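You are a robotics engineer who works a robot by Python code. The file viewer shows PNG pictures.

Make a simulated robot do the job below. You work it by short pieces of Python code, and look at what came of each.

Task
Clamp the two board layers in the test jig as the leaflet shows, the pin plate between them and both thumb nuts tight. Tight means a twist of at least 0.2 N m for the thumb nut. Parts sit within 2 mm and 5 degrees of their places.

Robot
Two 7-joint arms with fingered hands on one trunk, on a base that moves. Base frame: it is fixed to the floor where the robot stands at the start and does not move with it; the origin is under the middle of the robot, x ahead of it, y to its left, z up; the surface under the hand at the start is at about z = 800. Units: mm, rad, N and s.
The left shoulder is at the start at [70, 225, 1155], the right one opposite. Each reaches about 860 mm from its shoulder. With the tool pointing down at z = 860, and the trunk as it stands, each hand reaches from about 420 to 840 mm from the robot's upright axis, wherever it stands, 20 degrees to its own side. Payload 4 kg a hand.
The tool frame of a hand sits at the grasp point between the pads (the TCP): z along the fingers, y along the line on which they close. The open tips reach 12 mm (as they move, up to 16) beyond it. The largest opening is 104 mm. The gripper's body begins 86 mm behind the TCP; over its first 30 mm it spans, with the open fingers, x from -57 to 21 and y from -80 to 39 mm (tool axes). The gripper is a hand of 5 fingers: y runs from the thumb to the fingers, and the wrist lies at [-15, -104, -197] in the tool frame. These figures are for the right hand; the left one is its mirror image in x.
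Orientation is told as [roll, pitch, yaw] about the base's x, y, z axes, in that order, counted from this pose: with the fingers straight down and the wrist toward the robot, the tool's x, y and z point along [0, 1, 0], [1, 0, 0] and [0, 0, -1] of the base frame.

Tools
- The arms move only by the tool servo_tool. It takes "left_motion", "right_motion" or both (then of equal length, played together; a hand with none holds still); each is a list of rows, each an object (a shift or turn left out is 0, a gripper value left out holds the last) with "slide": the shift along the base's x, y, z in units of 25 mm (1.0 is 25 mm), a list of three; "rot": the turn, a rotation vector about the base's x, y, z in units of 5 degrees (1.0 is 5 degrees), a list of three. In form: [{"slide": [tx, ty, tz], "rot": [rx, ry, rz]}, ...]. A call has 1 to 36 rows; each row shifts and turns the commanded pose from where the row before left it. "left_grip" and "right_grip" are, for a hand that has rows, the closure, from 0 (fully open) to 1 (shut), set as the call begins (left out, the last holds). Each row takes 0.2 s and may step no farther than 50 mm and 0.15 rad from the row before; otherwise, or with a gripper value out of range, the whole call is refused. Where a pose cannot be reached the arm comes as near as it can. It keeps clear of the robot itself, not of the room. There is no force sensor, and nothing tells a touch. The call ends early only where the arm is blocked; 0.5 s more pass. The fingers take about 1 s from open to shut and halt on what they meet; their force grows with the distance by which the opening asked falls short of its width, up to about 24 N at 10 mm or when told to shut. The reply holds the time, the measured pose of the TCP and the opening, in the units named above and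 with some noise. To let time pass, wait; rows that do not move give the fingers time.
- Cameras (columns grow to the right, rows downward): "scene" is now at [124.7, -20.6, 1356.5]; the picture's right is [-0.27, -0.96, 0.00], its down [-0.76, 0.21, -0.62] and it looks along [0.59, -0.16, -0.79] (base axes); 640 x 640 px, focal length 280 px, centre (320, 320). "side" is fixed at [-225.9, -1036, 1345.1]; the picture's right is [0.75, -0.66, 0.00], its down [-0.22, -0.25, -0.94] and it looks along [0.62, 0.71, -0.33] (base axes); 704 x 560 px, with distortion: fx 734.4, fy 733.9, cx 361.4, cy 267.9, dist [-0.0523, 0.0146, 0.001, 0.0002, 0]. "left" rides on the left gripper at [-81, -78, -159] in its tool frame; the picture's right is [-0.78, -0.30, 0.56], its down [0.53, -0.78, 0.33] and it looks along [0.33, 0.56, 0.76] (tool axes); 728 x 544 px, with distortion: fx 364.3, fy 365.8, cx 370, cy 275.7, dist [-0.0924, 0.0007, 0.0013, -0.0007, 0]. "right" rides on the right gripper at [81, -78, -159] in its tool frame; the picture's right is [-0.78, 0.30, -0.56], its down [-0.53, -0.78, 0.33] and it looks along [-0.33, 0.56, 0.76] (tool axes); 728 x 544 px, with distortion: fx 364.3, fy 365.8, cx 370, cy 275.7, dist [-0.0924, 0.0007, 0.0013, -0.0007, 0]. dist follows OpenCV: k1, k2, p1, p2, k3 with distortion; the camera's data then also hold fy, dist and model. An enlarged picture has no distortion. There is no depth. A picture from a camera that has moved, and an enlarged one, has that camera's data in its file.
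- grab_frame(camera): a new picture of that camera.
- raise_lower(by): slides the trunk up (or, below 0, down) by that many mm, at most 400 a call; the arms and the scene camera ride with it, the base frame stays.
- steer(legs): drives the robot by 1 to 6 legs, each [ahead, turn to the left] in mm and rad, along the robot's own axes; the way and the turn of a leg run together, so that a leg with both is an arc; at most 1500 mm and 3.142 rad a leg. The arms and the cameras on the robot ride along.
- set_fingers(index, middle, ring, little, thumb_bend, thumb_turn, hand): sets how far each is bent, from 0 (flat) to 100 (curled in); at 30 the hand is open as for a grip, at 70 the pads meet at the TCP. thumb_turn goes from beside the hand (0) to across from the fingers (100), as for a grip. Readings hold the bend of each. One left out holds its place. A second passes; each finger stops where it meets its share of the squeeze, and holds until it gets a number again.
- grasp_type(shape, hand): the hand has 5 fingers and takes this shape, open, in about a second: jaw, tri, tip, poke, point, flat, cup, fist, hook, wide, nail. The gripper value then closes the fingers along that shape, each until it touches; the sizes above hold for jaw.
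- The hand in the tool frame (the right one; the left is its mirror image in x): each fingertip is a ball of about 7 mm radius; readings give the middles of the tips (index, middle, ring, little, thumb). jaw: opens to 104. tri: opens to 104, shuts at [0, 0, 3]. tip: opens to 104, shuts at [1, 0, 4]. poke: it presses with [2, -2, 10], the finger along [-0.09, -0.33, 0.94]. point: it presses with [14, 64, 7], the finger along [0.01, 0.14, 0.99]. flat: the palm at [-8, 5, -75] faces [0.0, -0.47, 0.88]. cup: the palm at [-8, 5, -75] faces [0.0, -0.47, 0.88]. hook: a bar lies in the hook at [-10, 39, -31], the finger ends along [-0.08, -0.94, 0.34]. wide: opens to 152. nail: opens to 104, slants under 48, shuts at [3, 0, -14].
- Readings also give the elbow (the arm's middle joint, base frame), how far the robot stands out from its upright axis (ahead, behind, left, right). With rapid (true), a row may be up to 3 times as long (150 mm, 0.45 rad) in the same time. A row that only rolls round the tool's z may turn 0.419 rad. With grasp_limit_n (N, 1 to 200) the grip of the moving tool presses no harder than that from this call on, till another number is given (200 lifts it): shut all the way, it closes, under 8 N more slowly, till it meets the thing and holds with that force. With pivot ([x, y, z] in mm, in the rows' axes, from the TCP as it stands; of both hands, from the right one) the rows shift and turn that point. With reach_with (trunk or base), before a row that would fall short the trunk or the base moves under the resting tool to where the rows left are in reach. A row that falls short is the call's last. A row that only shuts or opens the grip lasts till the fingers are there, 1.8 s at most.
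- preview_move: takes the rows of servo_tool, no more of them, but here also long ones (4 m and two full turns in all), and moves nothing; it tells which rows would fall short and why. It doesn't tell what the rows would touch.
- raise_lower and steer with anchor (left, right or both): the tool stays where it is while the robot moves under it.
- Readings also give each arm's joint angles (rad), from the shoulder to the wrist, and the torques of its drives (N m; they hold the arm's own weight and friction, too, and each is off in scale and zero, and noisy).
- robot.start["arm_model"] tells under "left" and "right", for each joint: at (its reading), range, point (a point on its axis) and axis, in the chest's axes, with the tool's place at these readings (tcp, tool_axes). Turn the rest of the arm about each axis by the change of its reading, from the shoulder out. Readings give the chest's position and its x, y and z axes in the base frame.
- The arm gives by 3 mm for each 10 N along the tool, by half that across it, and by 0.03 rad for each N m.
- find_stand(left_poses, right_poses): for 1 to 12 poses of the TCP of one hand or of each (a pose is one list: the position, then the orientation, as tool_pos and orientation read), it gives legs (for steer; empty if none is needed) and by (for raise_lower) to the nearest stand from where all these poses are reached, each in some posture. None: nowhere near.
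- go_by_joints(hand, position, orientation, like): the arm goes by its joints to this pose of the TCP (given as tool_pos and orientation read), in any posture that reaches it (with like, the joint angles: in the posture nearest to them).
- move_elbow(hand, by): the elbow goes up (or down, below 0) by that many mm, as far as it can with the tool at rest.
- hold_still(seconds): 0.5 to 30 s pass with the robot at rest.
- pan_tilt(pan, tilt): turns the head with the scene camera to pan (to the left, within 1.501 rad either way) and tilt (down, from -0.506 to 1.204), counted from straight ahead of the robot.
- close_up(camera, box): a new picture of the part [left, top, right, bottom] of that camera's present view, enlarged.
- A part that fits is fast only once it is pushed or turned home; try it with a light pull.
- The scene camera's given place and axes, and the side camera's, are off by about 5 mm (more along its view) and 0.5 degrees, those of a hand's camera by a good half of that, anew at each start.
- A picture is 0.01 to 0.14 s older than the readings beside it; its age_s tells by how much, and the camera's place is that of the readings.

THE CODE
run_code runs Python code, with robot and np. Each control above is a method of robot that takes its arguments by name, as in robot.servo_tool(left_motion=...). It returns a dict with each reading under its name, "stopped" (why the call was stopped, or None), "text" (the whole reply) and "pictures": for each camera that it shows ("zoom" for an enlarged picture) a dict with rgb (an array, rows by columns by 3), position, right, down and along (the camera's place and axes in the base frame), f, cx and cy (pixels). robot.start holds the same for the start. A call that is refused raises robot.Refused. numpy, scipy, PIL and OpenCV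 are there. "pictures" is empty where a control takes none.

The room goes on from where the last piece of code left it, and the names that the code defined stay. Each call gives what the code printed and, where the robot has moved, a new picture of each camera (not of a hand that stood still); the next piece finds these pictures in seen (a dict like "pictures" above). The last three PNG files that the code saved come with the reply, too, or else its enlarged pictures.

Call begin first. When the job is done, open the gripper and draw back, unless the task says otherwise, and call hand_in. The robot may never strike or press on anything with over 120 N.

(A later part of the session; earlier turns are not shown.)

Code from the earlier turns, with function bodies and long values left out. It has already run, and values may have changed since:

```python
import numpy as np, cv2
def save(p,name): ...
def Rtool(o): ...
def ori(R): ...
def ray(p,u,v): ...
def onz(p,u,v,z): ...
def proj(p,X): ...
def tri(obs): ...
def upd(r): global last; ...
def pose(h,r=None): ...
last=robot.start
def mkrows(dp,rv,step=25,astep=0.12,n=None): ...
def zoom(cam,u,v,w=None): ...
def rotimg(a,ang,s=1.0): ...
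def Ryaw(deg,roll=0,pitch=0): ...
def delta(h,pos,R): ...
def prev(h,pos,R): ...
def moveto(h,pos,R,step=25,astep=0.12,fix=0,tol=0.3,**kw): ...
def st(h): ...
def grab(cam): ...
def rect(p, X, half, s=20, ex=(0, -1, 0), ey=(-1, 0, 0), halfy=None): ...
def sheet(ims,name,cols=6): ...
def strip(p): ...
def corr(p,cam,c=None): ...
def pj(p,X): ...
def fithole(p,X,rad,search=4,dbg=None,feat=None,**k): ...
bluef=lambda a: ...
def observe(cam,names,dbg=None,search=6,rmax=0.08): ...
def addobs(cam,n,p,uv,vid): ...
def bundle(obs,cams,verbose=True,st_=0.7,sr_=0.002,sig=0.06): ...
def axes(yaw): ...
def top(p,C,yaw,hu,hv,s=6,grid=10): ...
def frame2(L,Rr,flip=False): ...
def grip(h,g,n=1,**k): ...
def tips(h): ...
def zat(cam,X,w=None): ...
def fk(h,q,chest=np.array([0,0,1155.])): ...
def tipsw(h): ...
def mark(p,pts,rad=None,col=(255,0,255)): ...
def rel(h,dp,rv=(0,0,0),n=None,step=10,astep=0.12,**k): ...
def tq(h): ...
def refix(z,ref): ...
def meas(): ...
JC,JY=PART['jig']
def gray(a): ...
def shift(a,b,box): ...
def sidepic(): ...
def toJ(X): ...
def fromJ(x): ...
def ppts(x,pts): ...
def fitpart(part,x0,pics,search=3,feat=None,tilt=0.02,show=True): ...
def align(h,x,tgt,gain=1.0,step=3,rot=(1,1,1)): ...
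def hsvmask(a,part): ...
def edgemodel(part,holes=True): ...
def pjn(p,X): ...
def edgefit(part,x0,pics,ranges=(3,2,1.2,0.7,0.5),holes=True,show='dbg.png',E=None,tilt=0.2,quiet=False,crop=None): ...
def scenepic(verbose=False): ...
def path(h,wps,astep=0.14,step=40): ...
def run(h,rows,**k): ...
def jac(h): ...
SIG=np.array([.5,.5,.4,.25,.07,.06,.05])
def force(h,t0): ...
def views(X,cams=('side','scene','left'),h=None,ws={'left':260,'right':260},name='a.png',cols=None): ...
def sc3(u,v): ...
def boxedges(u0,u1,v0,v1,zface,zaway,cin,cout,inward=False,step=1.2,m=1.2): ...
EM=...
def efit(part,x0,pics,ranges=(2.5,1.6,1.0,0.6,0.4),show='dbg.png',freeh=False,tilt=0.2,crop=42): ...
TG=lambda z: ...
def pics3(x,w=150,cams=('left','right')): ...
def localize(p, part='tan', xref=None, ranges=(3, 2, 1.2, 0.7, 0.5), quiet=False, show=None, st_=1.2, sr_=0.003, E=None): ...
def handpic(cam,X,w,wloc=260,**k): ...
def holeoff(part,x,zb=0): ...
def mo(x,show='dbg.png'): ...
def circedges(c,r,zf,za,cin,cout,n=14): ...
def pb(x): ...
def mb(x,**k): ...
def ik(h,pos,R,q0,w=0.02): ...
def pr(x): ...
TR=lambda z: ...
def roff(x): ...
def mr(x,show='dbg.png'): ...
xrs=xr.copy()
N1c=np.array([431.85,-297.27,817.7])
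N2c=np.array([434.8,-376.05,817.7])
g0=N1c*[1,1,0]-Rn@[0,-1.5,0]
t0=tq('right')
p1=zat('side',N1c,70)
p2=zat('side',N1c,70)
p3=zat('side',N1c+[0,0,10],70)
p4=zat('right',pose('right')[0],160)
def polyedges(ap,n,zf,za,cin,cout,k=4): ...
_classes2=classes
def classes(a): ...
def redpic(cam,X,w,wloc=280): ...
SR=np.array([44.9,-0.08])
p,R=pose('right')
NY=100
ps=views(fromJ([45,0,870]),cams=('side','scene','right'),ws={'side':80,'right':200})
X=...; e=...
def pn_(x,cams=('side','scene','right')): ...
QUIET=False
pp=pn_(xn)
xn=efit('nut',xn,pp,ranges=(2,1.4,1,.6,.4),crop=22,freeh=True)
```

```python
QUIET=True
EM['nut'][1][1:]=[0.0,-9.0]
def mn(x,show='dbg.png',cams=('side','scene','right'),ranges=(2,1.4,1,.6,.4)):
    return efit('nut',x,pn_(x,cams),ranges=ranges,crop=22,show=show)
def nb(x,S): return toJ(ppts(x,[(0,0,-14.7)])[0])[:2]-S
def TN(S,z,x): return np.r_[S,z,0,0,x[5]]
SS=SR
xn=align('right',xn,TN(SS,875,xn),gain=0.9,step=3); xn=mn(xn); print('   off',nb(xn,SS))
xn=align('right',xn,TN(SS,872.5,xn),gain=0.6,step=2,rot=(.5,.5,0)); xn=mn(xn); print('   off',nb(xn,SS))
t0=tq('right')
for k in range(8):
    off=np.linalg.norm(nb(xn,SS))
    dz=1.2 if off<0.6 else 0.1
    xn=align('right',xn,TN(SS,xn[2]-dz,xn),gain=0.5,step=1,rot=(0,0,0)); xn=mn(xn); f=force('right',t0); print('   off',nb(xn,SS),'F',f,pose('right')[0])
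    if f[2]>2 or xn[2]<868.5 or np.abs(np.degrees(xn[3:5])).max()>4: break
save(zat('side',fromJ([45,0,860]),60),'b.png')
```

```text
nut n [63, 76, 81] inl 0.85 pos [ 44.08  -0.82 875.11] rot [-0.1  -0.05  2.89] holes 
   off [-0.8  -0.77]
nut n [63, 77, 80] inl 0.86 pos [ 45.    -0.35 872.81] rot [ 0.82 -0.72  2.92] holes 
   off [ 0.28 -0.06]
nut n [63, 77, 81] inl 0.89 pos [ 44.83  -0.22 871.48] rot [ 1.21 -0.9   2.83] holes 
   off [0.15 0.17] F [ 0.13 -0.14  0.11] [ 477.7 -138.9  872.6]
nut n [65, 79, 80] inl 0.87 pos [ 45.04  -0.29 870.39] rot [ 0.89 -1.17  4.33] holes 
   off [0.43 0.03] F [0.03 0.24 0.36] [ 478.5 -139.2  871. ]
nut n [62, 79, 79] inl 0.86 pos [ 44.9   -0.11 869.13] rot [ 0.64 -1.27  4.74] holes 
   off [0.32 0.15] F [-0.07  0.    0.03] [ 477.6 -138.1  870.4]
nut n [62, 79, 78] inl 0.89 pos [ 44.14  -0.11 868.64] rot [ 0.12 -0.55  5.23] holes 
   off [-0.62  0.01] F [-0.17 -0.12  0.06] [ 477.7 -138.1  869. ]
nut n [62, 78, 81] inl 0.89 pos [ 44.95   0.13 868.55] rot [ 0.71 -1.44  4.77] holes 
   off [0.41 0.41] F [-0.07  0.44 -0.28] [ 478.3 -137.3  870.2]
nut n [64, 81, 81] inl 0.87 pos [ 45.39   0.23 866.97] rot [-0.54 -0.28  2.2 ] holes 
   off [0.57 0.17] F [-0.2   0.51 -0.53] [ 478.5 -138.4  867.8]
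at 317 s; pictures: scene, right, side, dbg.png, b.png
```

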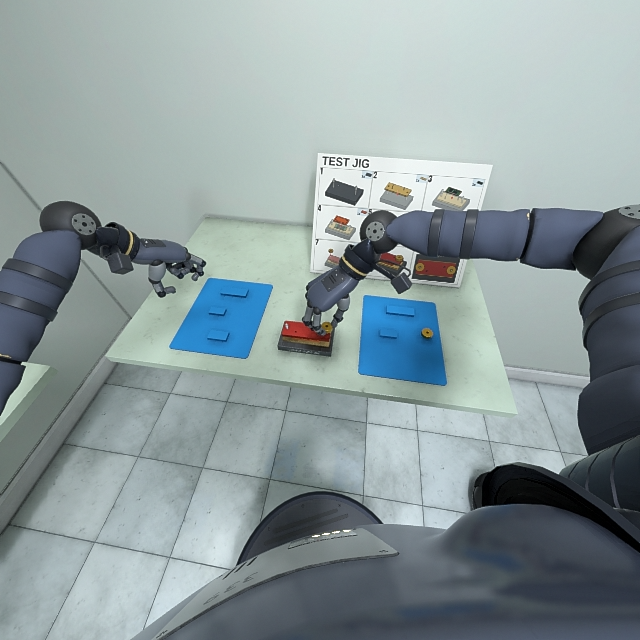

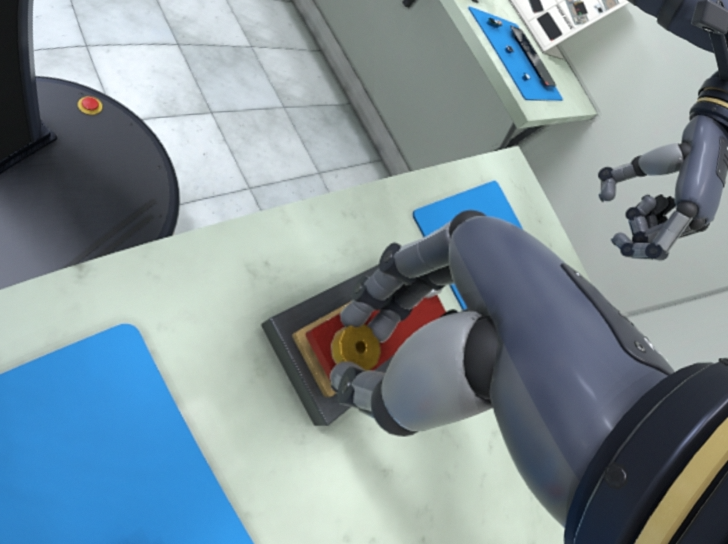

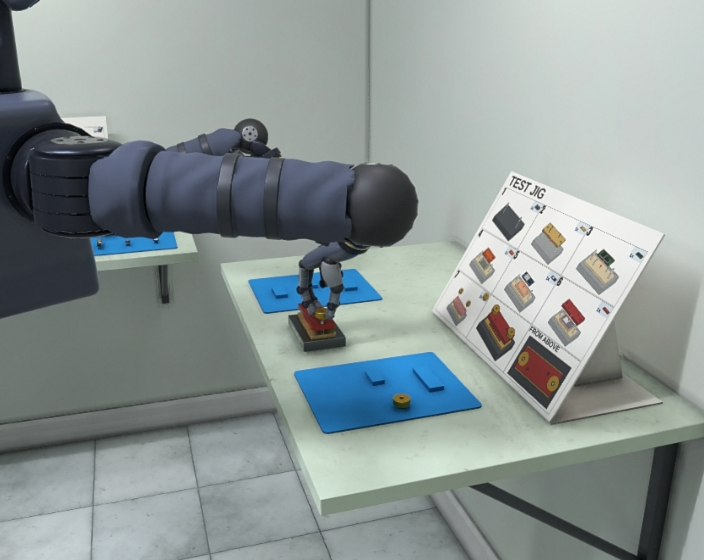

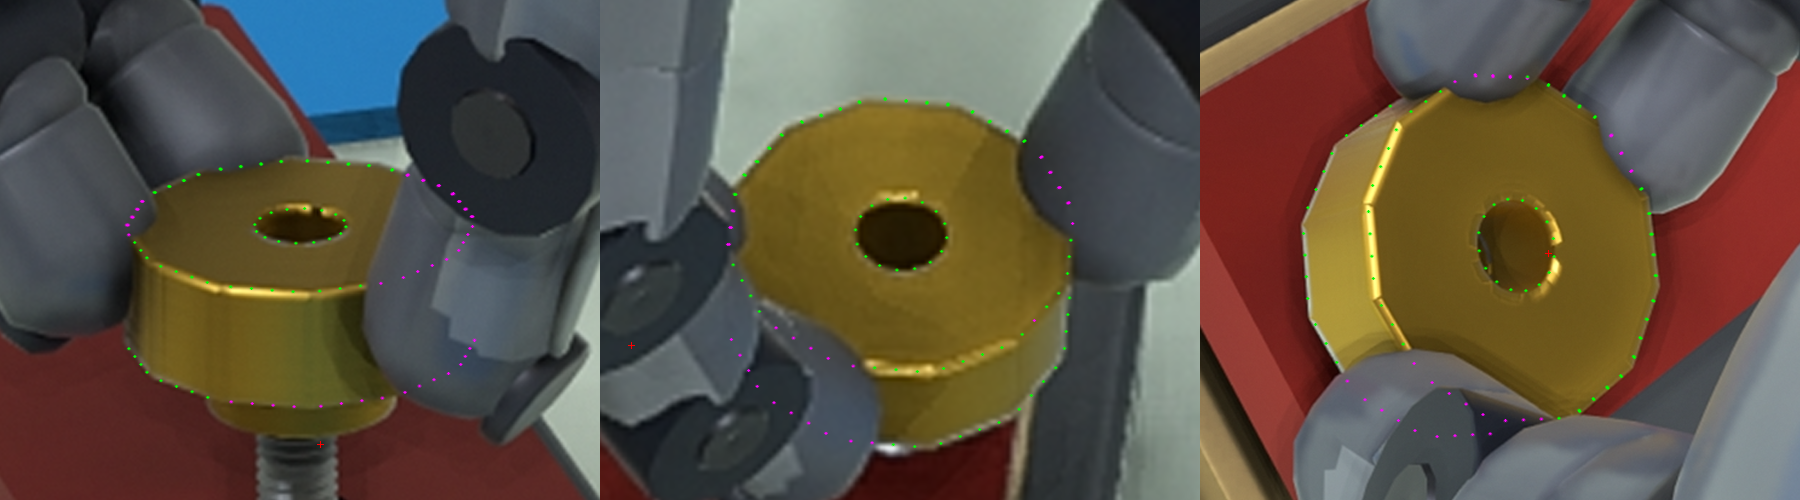

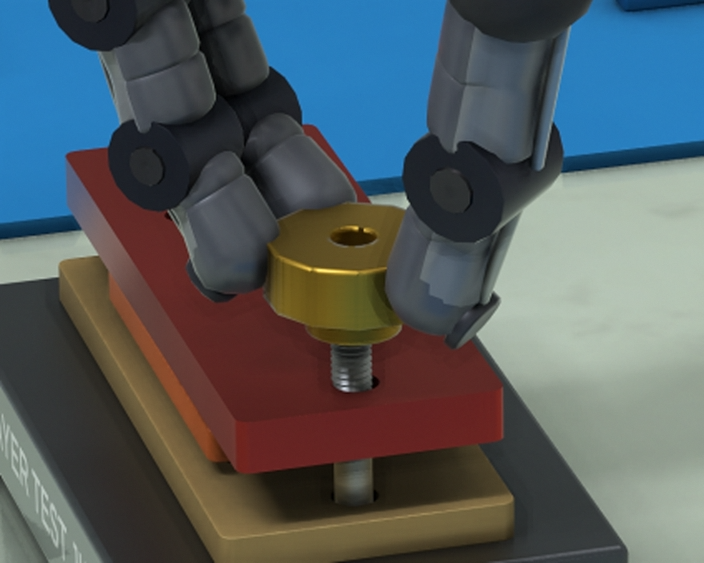

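```python
for k in range(8):
    xn=align('right',xn,TN(SS,xn[2]-1.0,xn),gain=0.4,step=1,rot=(0,0,0)); xn=mn(xn); f=force('right',t0); print('   off',nb(xn,SS),'F',f,pose('right')[0])
    if f[2]>1.8 or xn[2]<859.5 or np.abs(np.degrees(xn[3:5])).max()>4: break
save(zat('side',fromJ([45,0,860]),60),'b.png')
```

```text
nut n [64, 81, 80] inl 0.87 pos [ 45.48  -0.45 864.81] rot [-0.53  0.06  2.34] holes 
   off [ 0.57 -0.5 ] F [ 0.04  0.67 -0.5 ] [ 477.5 -137.8  865.9]
nut n [65, 83, 79] inl 0.88 pos [ 44.66  -0.05 864.1 ] rot [-0.09  0.7   3.84] holes 
   off [-0.42  0.  ] F [-0.21  0.67 -0.44] [ 477.6 -137.4  864.9]
nut n [64, 82, 80] inl 0.87 pos [ 44.66   0.25 863.58] rot [0.4  0.69 3.7 ] holes 
   off [-0.42  0.43] F [ 0.04  0.03 -0.08] [ 477.8 -137.5  864.5]
nut n [64, 81, 80] inl 0.82 pos [ 45.02  -0.29 861.67] rot [ 0.15 -1.04  2.66] holes 
   off [ 0.38 -0.17] F [ 0.39 -0.22 -1.62] [ 478.1 -137.8  862.6]
nut n [64, 80, 80] inl 0.85 pos [ 45.04  -0.3  861.5 ] rot [1.01 0.47 3.76] holes 
   off [0.01 0.03] F [-0.28  0.24 -0.34] [ 478.2 -137.8  862.4]
nut n [64, 78, 80] inl 0.86 pos [ 45.02  -0.32 861.49] rot [1.04 0.1  3.47] holes 
   off [0.09 0.02] F [-0.34 -0.09  0.16] [ 478.2 -137.9  862.4]
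nut n [67, 83, 83] inl 0.87 pos [ 45.05  -0.29 861.5 ] rot [1.06 0.27 3.13] holes 
   off [0.07 0.06] F [-0.37 -0.32  4.38] [ 477.2 -137.7  861.3]
at 323 s; pictures: scene, right, side, dbg.png, b.png
```

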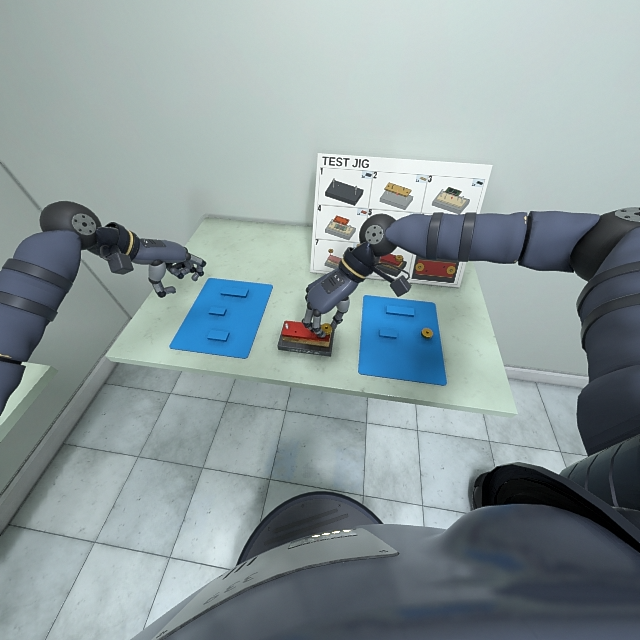

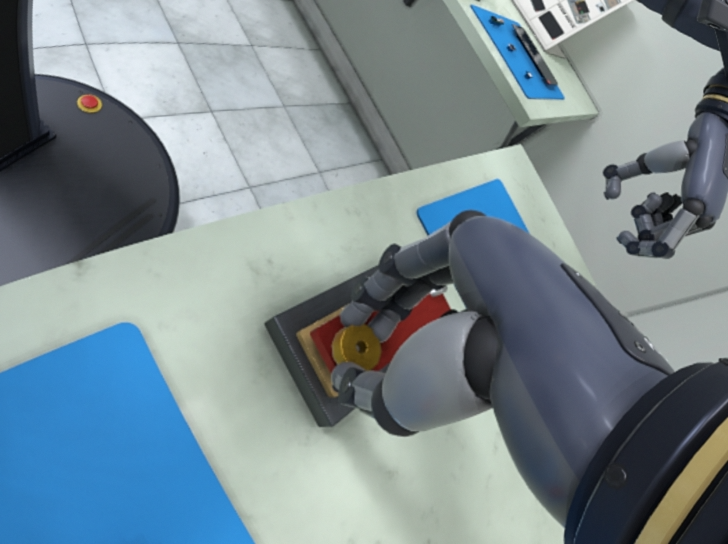

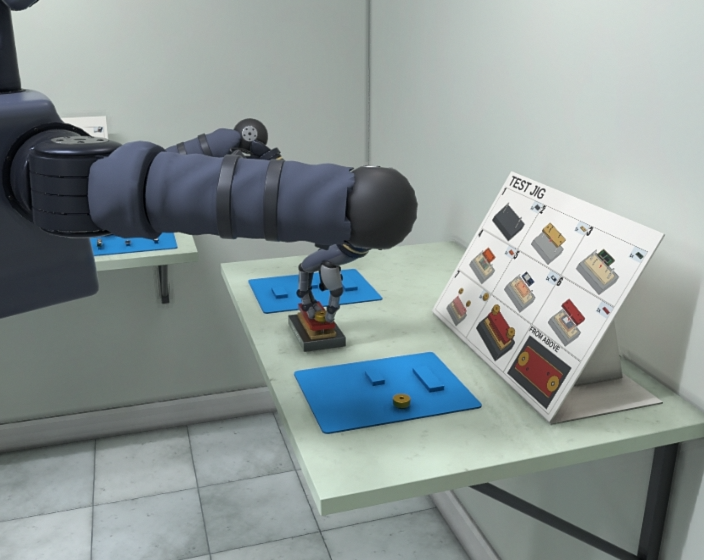

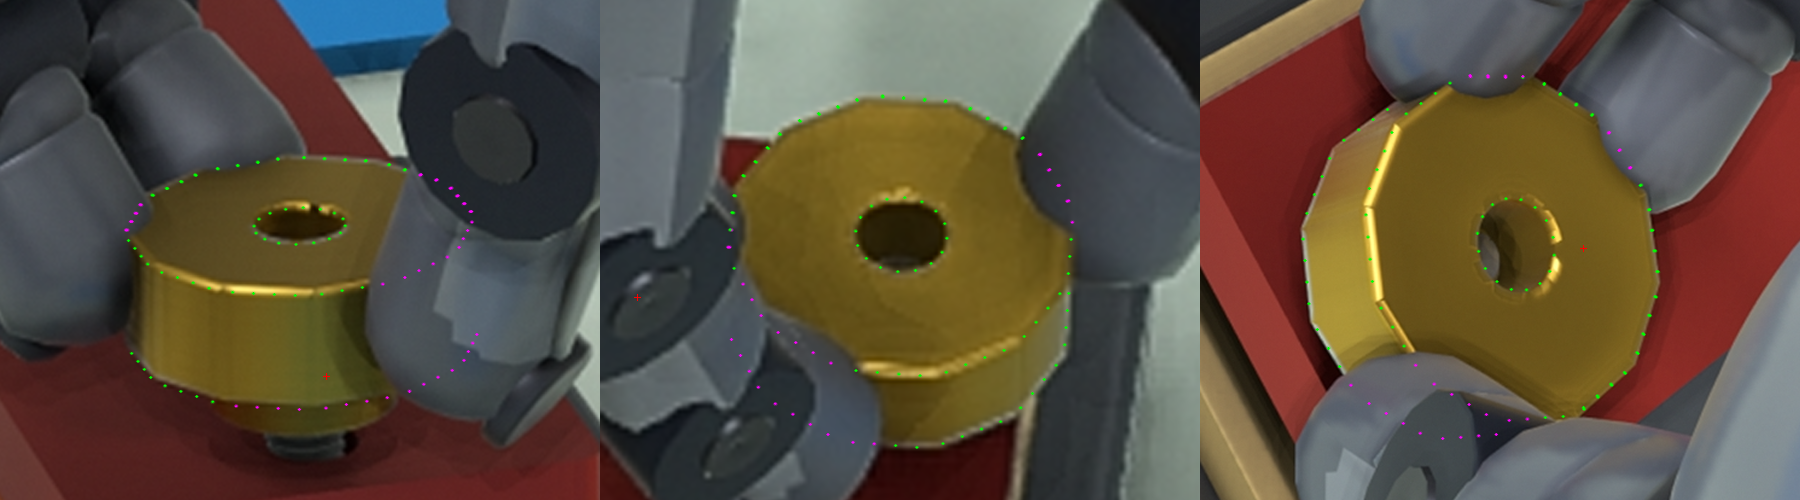

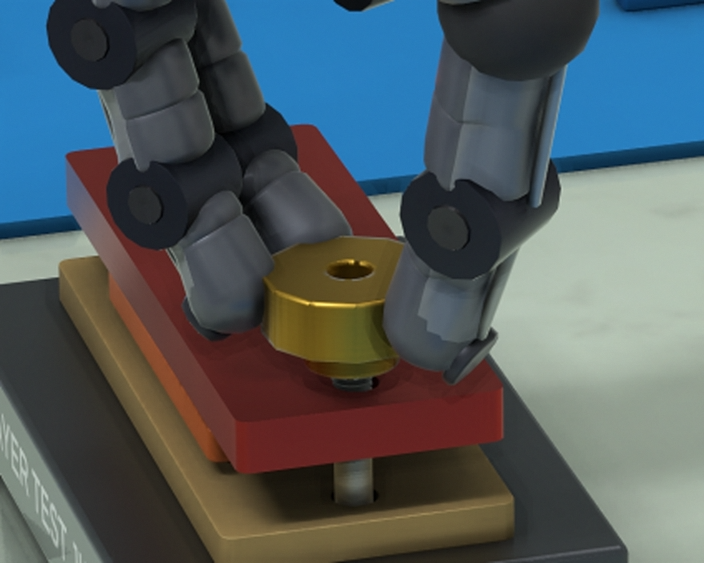

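```python
def wrench(h,t0):
    J=jac(h); d=tq(h)-t0
    A=np.vstack([J.T/SIG[:,None],np.diag([1/15,1/15,1/15,1/.15,1/.15,1/1.0])])
    return np.linalg.lstsq(A,np.r_[-d/SIG,np.zeros(6)],rcond=None)[0]
def turn(h,deg,dz=0,astep=0.1,dxy=(0,0)):
    return rel(h,[dxy[0],dxy[1],dz],[0,0,np.radians(deg)],astep=astep)
for k in range(3):
    turn('right',-30,-0.08); upd(robot.hold_still(seconds=0.5)); st('right'); tips('right')
    xn[5]=(xn[5]-np.radians(30)+np.radians(15))%np.radians(30)-np.radians(15)
    xn=mn(xn)
save(zat('side',fromJ([45,0,860]),60),'b.png')
```

```text
right [ 478.6 -137.1  861.1] [-0.86 -0.34 70.19] w 18.1 q [ 1.61  0.93 -1.96  1.93  1.67 -0.59 -0.35] t 325.2
   w 18.1 tips [[9.0, 15.0, 4.2], [-9.2, 16.4, 3.3], [-25.3, -3.6, -65.8], [-37.1, -6.0, -69.9], [-1.8, -16.4, 2.5]] bend [64.0, 63.0, 100.0, 100.0, 63.0, 100.0]
nut n [39, 92, 81] inl 0.89 pos [ 45.11  -0.47 861.71] rot [ 0.37 -0.91  6.41] holes 
right [ 479.  -136.6  860.7] [-0.97 -0.06 40.45] w 18.4 q [ 1.6   0.94 -1.95  2.11  0.94 -0.73  0.74] t 327.4
   w 18.4 tips [[8.9, 14.3, 3.4], [-9.2, 16.4, 3.3], [-25.3, -3.6, -65.8], [-37.1, -6.0, -69.9], [-0.1, -17.0, 3.0]] bend [65.0, 63.0, 100.0, 100.0, 63.0, 100.0]
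nut n [37, 92, 82] inl 0.84 pos [ 45.16  -0.33 861.33] rot [ 1.23 -0.18  6.8 ] holes 
right [ 478.9 -136.7  860.8] [-0.69  0.34 10.2 ] w 18.5 q [ 1.48  0.85 -1.83  2.19  0.67 -1.18  1.41] t 329.5
   w 18.5 tips [[9.1, 15.6, 4.4], [-9.2, 16.4, 3.3], [-25.3, -3.6, -65.8], [-37.1, -6.0, -69.9], [0.2, -15.9, 2.8]] bend [64.0, 63.0, 100.0, 100.0, 63.0, 100.0]
nut n [45, 50, 79] inl 0.93 pos [ 45.06  -0.39 861.39] rot [ 0.79 -0.76  7.6 ] holes
at 329 s; pictures: scene, right, side, dbg.png, b.png
```

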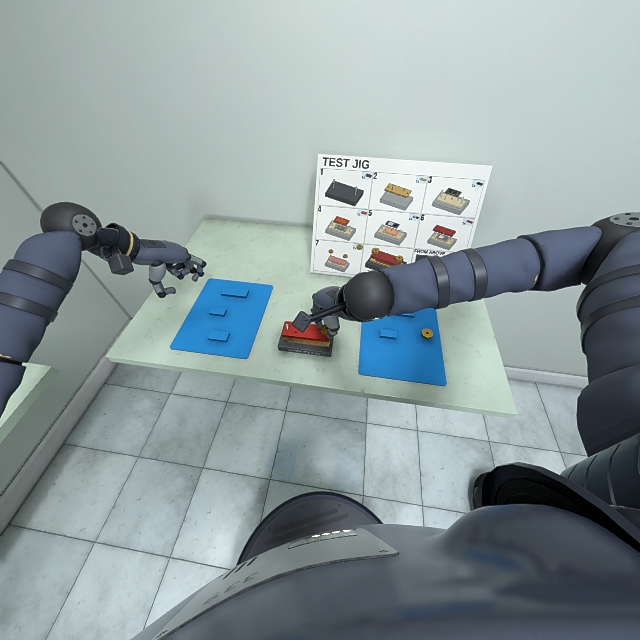

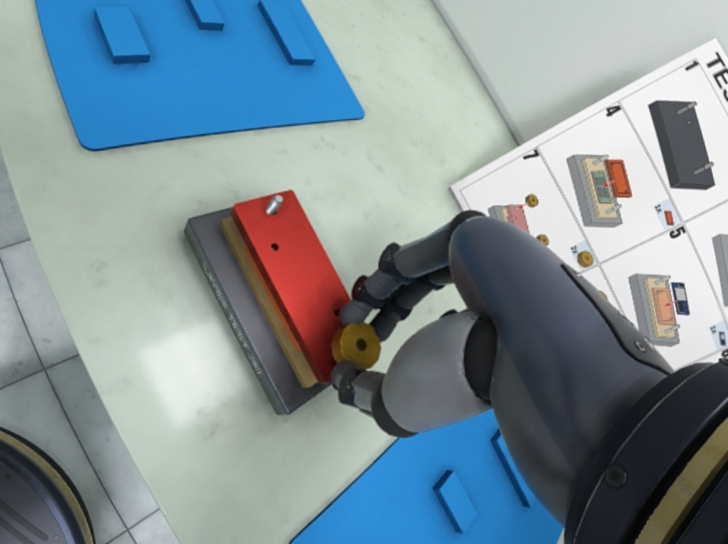

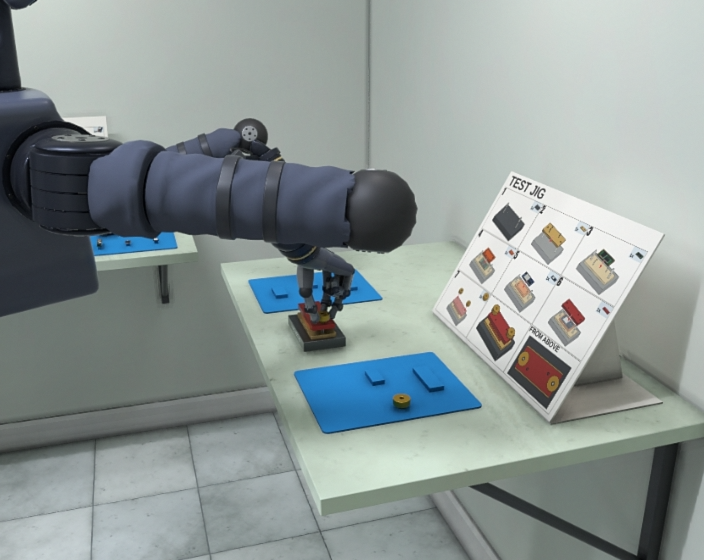

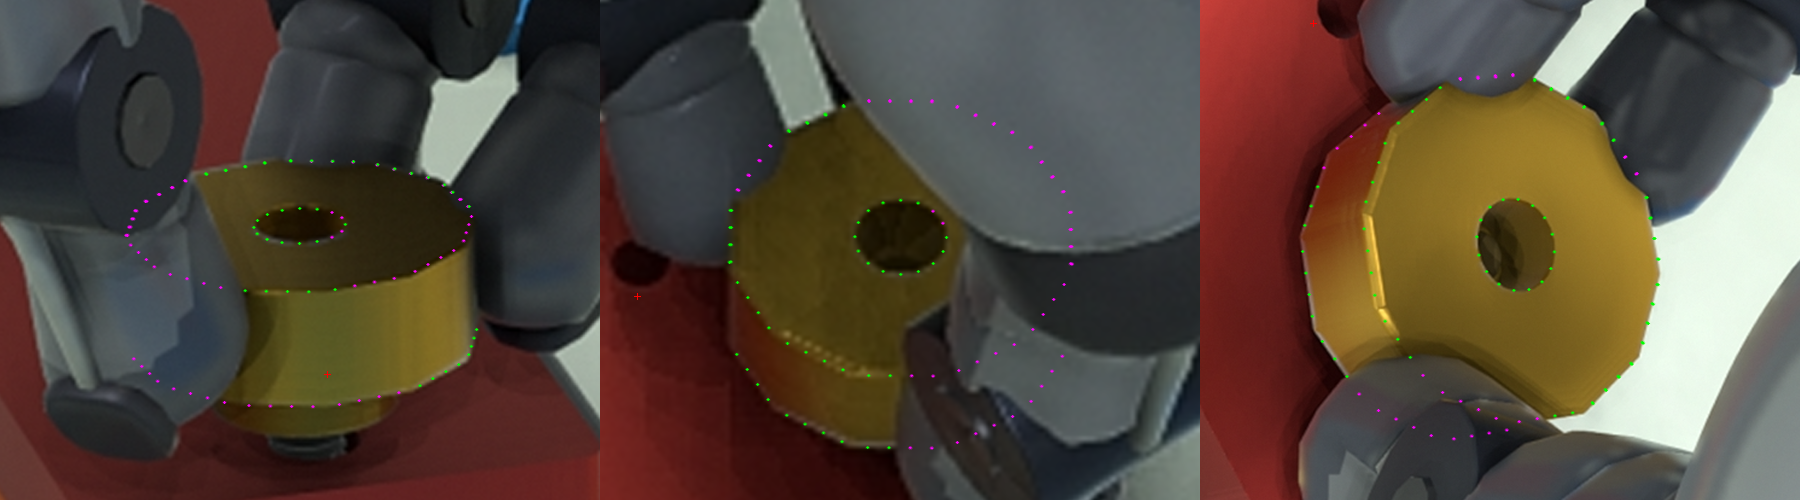

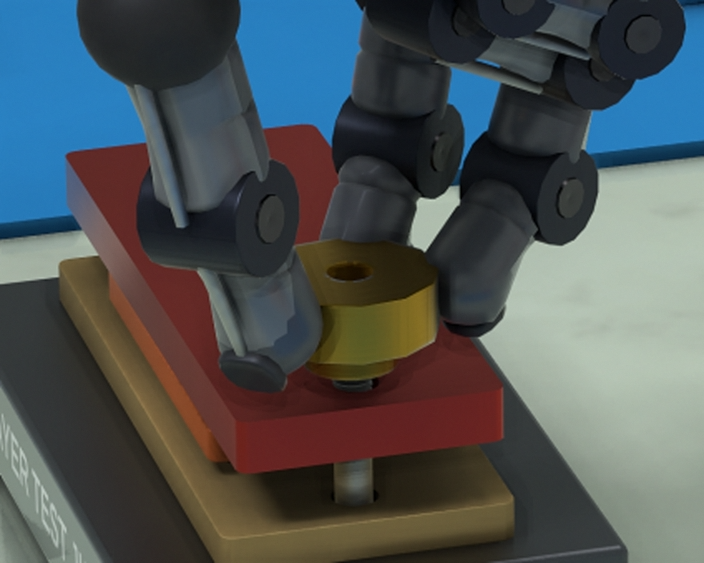

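```python
def wrap30(a): return (a+np.radians(15))%np.radians(30)-np.radians(15)
def mnq(x,show=None):
    # nut pose at rest; try three start angles
    pp=pn_(x); best=None
    import io,contextlib
    for a in (0,10,-10):
        x0=x.copy();x0[3:5]=0;x0[5]=wrap30(x[5]+np.radians(a)); s=io.StringIO()
        with contextlib.redirect_stdout(s): y=efit('nut',x0,pp,ranges=(1.5,1,.6,.4,.3),crop=22,show=show,tilt=0.02)
        sc=float(s.getvalue().split('inl ')[1][:4])
        if best is None or sc>best[0]+0.02: best=(sc,y,s.getvalue())
    y=best[1];y[5]=wrap30(y[5]); print('   nut inl',best[0],y[:3],np.degrees(y[3:])); return y
turn('right',-30,-0.08); TOT=120
grip('right',0.66); st('right'); tips('right'); xn=mnq(xn)
turn('right',150,0,astep=0.14); upd(robot.hold_still(seconds=0.5)); st('right'); xn=mnq(xn)
grip('right',1.0,grasp_limit_n=10); upd(robot.hold_still(seconds=0.5)); st('right'); tips('right'); xn=mnq(xn)
turn('right',-150,-0.4); TOT+=150; upd(robot.hold_still(seconds=0.5)); st('right'); tips('right'); xn=mnq(xn)
grip('right',0.66); st('right'); xn=mnq(xn,'dbg.png')
save(zat('side',fromJ([45,0,860]),60),'b.png')
```

```text
right [ 478.4 -138.9  860.9] [ -0.63   0.17 -19.82] w 34.9 q [ 1.42  0.68 -1.76  2.15  0.7  -1.6   1.89] t 332.5
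   w 34.9 tips [[8.5, 25.3, 4.0], [-9.0, 24.1, 4.1], [-25.1, -6.9, -58.4], [-36.1, -7.7, -62.0], [-0.2, -24.7, 3.6]] bend [56.0, 57.0, 97.0, 96.0, 56.0, 100.0]
   nut inl 0.91 [ 44.87  -0.41 861.4 ] [ 0.37 -0.11  5.74]
right [ 478.  -138.7  861. ] [ -1.03   0.11 129.89] w 34.9 q [ 1.49  0.69 -1.76  1.51  2.19 -1.28 -1.62] t 337.2
   nut inl 0.94 [ 45.09  -0.32 861.47] [0.02 0.07 5.55]
right [ 477.9 -138.8  861. ] [ -1.03   0.11 129.83] w 16.7 q [ 1.49  0.69 -1.76  1.51  2.19 -1.28 -1.62] t 339.2
   w 16.7 tips [[8.8, 13.5, 4.1], [-8.7, 14.7, 4.0], [-25.1, -5.8, -64.3], [-36.0, -6.2, -69.0], [1.5, -18.0, 3.4]] bend [65.0, 64.0, 100.0, 100.0, 62.0, 100.0]
   nut inl 0.91 [ 45.11  -0.16 861.54] [-0.06 -0.02  6.03]
right [ 479.6 -136.7  860.4] [ -0.63   0.11 -19.94] w 17.3 q [ 1.47  0.67 -1.82  2.14  0.72 -1.57  1.92] t 345.5
   w 17.3 tips [[8.8, 13.5, 4.1], [-8.7, 14.7, 4.0], [-24.6, -4.4, -65.3], [-37.5, -5.3, -71.5], [-0.6, -17.9, 3.2]] bend [65.0, 64.0, 100.0, 100.0, 62.0, 100.0]
   nut inl 0.92 [ 44.93  -0.32 860.86] [-0.38 -1.04 12.22]
right [ 478.8 -138.2  860.7] [ -0.8    0.11 -20.05] w 36.0 q [ 1.47  0.67 -1.82  2.14  0.72 -1.58  1.92] t 347.0
   nut inl 0.91 [ 44.86  -0.39 861.01] [ 0.5  -0.31 13.37]
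at 347 s; pictures: scene, right, side, dbg.png, b.png
```

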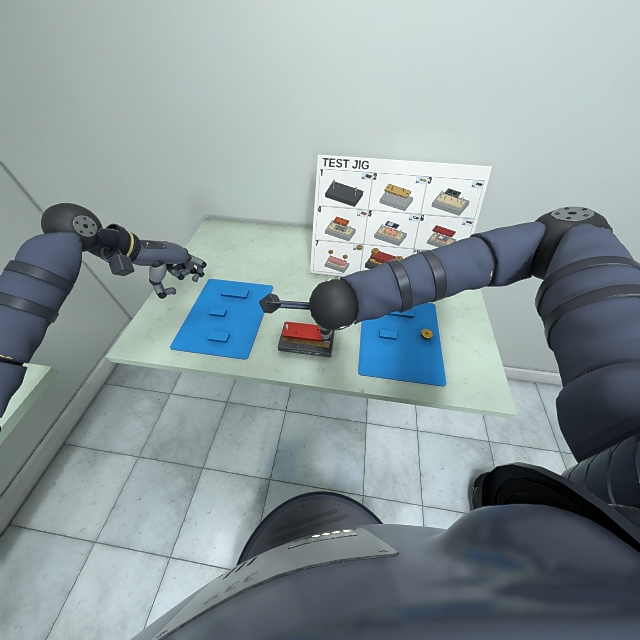

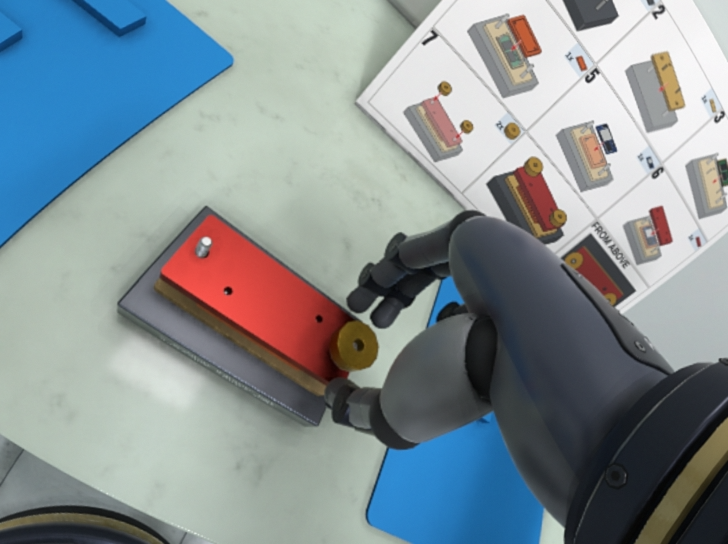

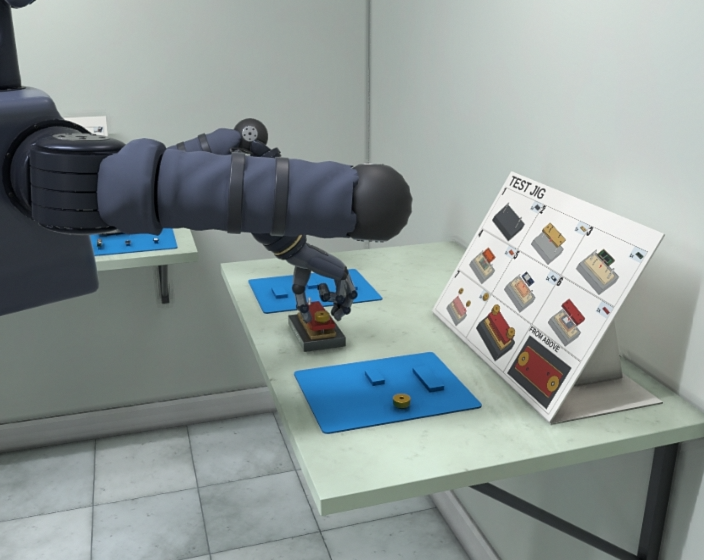

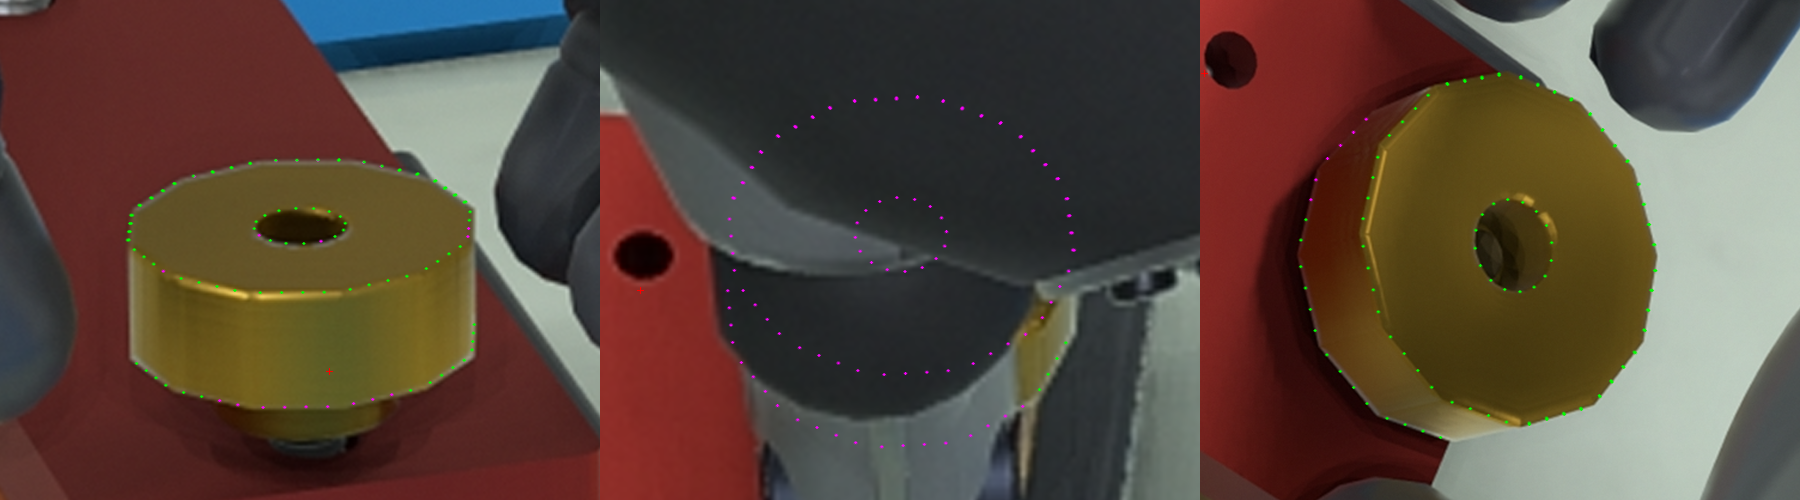

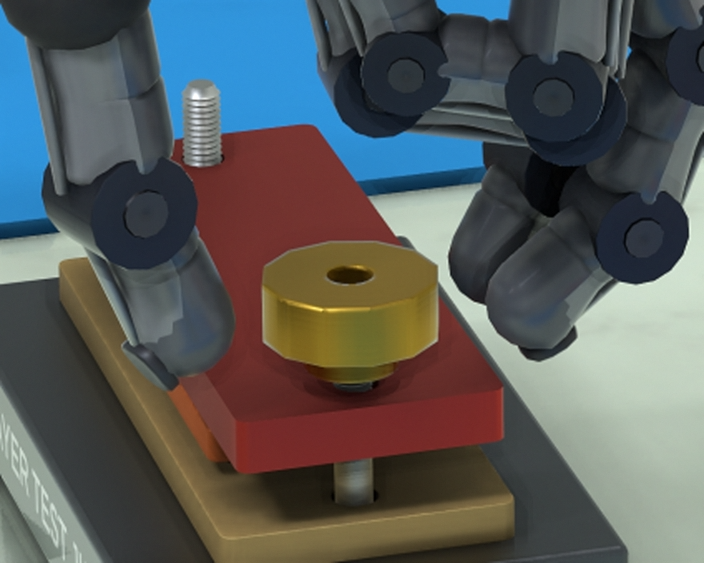

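```python
def stroke(deg,back_dz=0.15,lim=10):
    global xn,TOT
    turn('right',deg,back_dz,astep=0.14)
    grip('right',1.0,grasp_limit_n=lim); upd(robot.hold_still(seconds=0.5))
    turn('right',-deg,-deg/360*1.0); TOT+=deg; upd(robot.hold_still(seconds=0.5)); st('right'); tips('right')
    grip('right',0.66); xn[2]-=deg/360; xn[5]=wrap30(xn[5]+np.radians(5-deg)); xn=mnq(xn,'dbg.png')
for k in range(3):
    stroke(150)
    if xn[2]<859.7: break
save(zat('side',fromJ([45,0,855]),50),'b.png')
```

```text
right [ 478.5 -135.8  859.5] [ -0.8   0.  -20. ] w 17.0 q [ 1.48  0.66 -1.84  2.14  0.72 -1.57  1.94] t 359.8
   w 17.0 tips [[9.0, 15.4, 4.3], [-8.8, 14.8, 4.0], [-24.9, -4.6, -64.8], [-36.5, -5.8, -71.7], [0.1, -17.9, 3.9]] bend [63.0, 64.0, 100.0, 100.0, 62.0, 100.0]
   nut inl 0.94 [ 44.85  -0.38 860.61] [  0.35  -0.1  -12.19]
right [ 478.6 -136.5  860.5] [ -0.63   0.   -20.28] w 19.4 q [ 1.49  0.66 -1.83  2.14  0.73 -1.57  1.94] t 374.0
   w 19.4 tips [[9.0, 14.4, 4.0], [-9.4, 15.5, 3.7], [-24.1, -4.7, -65.2], [-37.7, -5.2, -70.2], [-1.0, -18.2, 2.2]] bend [64.0, 64.0, 100.0, 100.0, 62.0, 100.0]
   nut inl 0.91 [ 44.82  -0.37 860.17] [ 0.39 -0.1  -8.9 ]
right [ 478.9 -137.8  860.8] [ -0.8    0.11 -20.51] w 18.6 q [ 1.51  0.66 -1.85  2.15  0.75 -1.57  1.95] t 388.2
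   w 18.6 tips [[9.5, 14.1, 3.4], [-9.2, 15.0, 3.9], [-25.3, -3.8, -66.5], [-37.0, -6.2, -71.3], [1.2, -17.7, 2.2]] bend [64.0, 64.0, 100.0, 100.0, 61.0, 100.0]
   nut inl 0.91 [ 44.83  -0.38 859.78] [ 0.48 -0.06 -5.63]
at 390 s; pictures: scene, side, dbg.png, b.png
```

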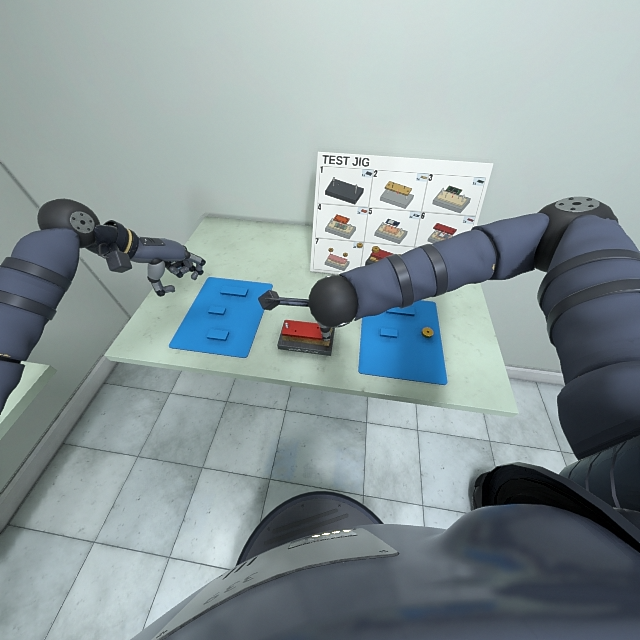

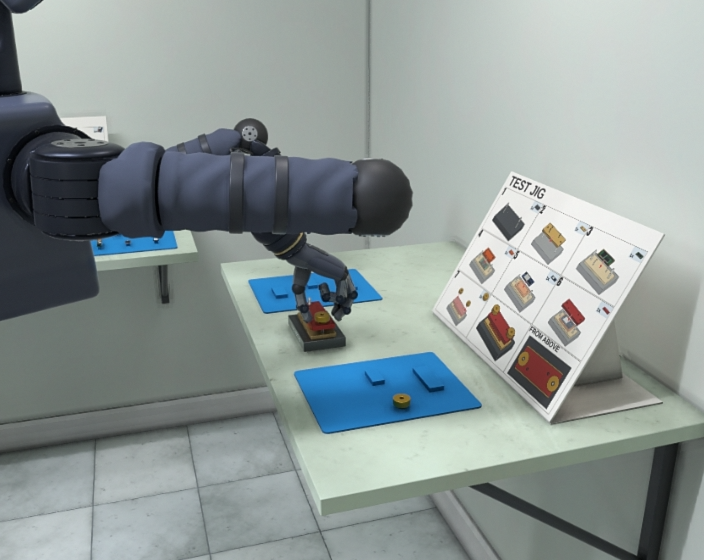

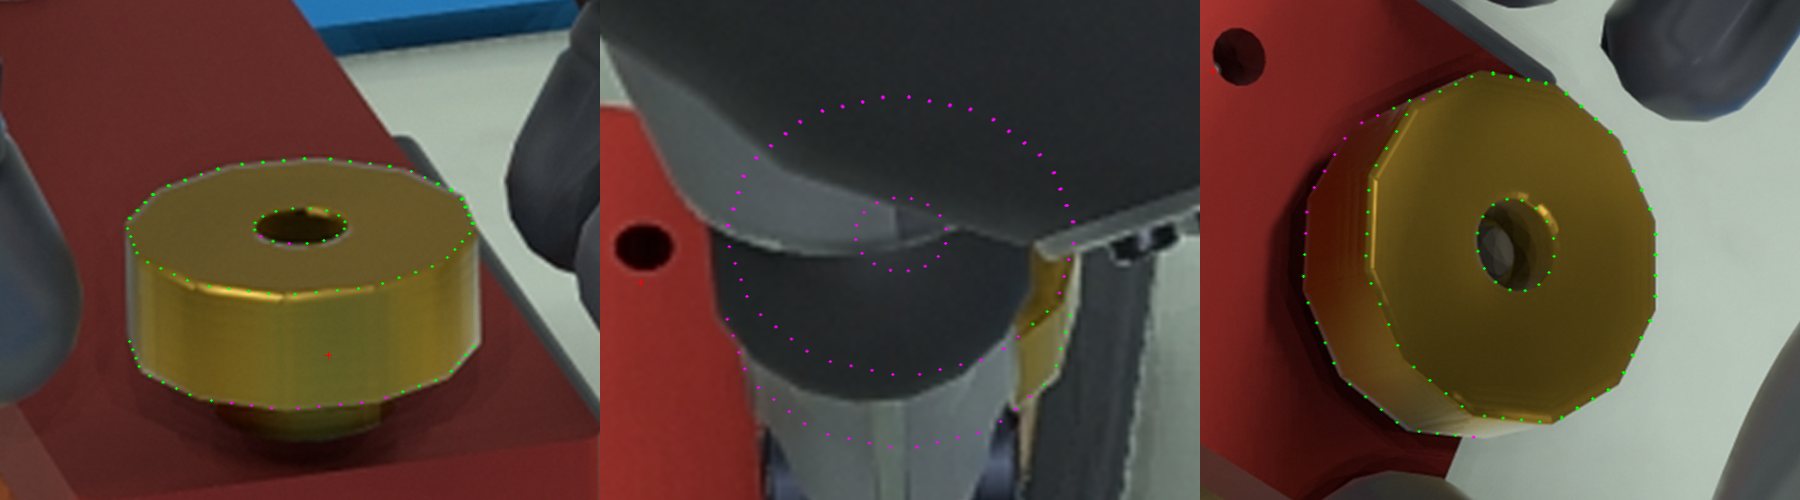

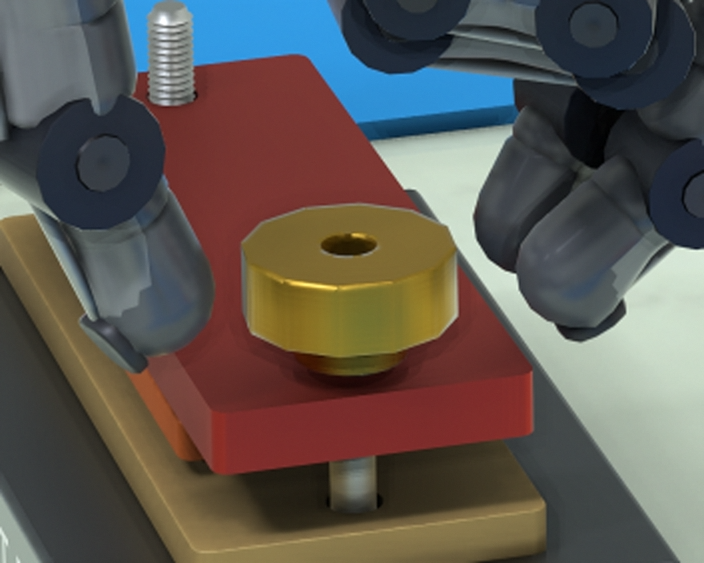

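```python
stroke(150)
xnR=xn.copy()
rel('right',(0,0,40),step=10)
NY=64.8
Rn=Ryaw(NY); g0=N2c*[1,1,0]
rows=path('right',[([455,-260,900],30),(g0+[0,0,880],NY)],step=20,astep=0.12)
print(robot.preview_move(right_motion=rows+mkrows([0,0,-62],[0,0,0]))['text'])
run('right',rows); st('right'); print(last['right_elbow'])
moveto('right',g0+[0,0,836],Rn,step=10); st('right'); tips('right')
ps=views(N2c,cams=('side','scene','right'),h='right')
```

```text
right [ 480.3 -136.5  860.1] [ -0.69  -0.06 -21.03] w 17.3 q [ 1.52  0.65 -1.85  2.15  0.76 -1.58  1.96] t 402.1
   w 17.3 tips [[8.9, 14.3, 3.9], [-9.1, 15.5, 4.9], [-25.5, -4.8, -64.2], [-37.0, -4.5, -70.8], [0.0, -18.1, 4.0]] bend [65.0, 63.0, 100.0, 100.0, 62.0, 100.0]
   nut inl 0.91 [ 44.96  -0.28 859.42] [-0.08  0.27 -1.2 ]
every row is in reach
right fingertips at the last pose, as now bent (base frame): [[439.0, -350.0, 814.0], [455.0, -357.0, 814.0], [456.0, -392.0, 874.0], [465.0, -398.0, 880.0], [425.0, -399.0, 815.0]]
right [ 437.2 -375.9  879.7] [ 0.06  0.06 64.8 ] w 35.2 q [ 1.6   1.5  -1.85  1.81  2.09 -0.94 -1.06] t 408.3
[111.3, -555.7, 1153.2]
right [ 433.2 -376.5  836.3] [ 0.06  0.06 64.8 ] w 35.2 q [ 1.5   1.46 -1.89  1.78  2.11 -0.83 -1.15] t 409.5
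   w 35.2 tips [[7.7, 23.6, 4.3], [-8.8, 25.0, 4.5], [-24.0, -7.4, -55.8], [-35.9, -8.0, -61.9], [-0.3, -25.9, 4.1]] bend [57.0, 56.0, 95.0, 96.0, 57.0, 100.0]
at 410 s; pictures: scene, right, side, dbg.png, a.png
```

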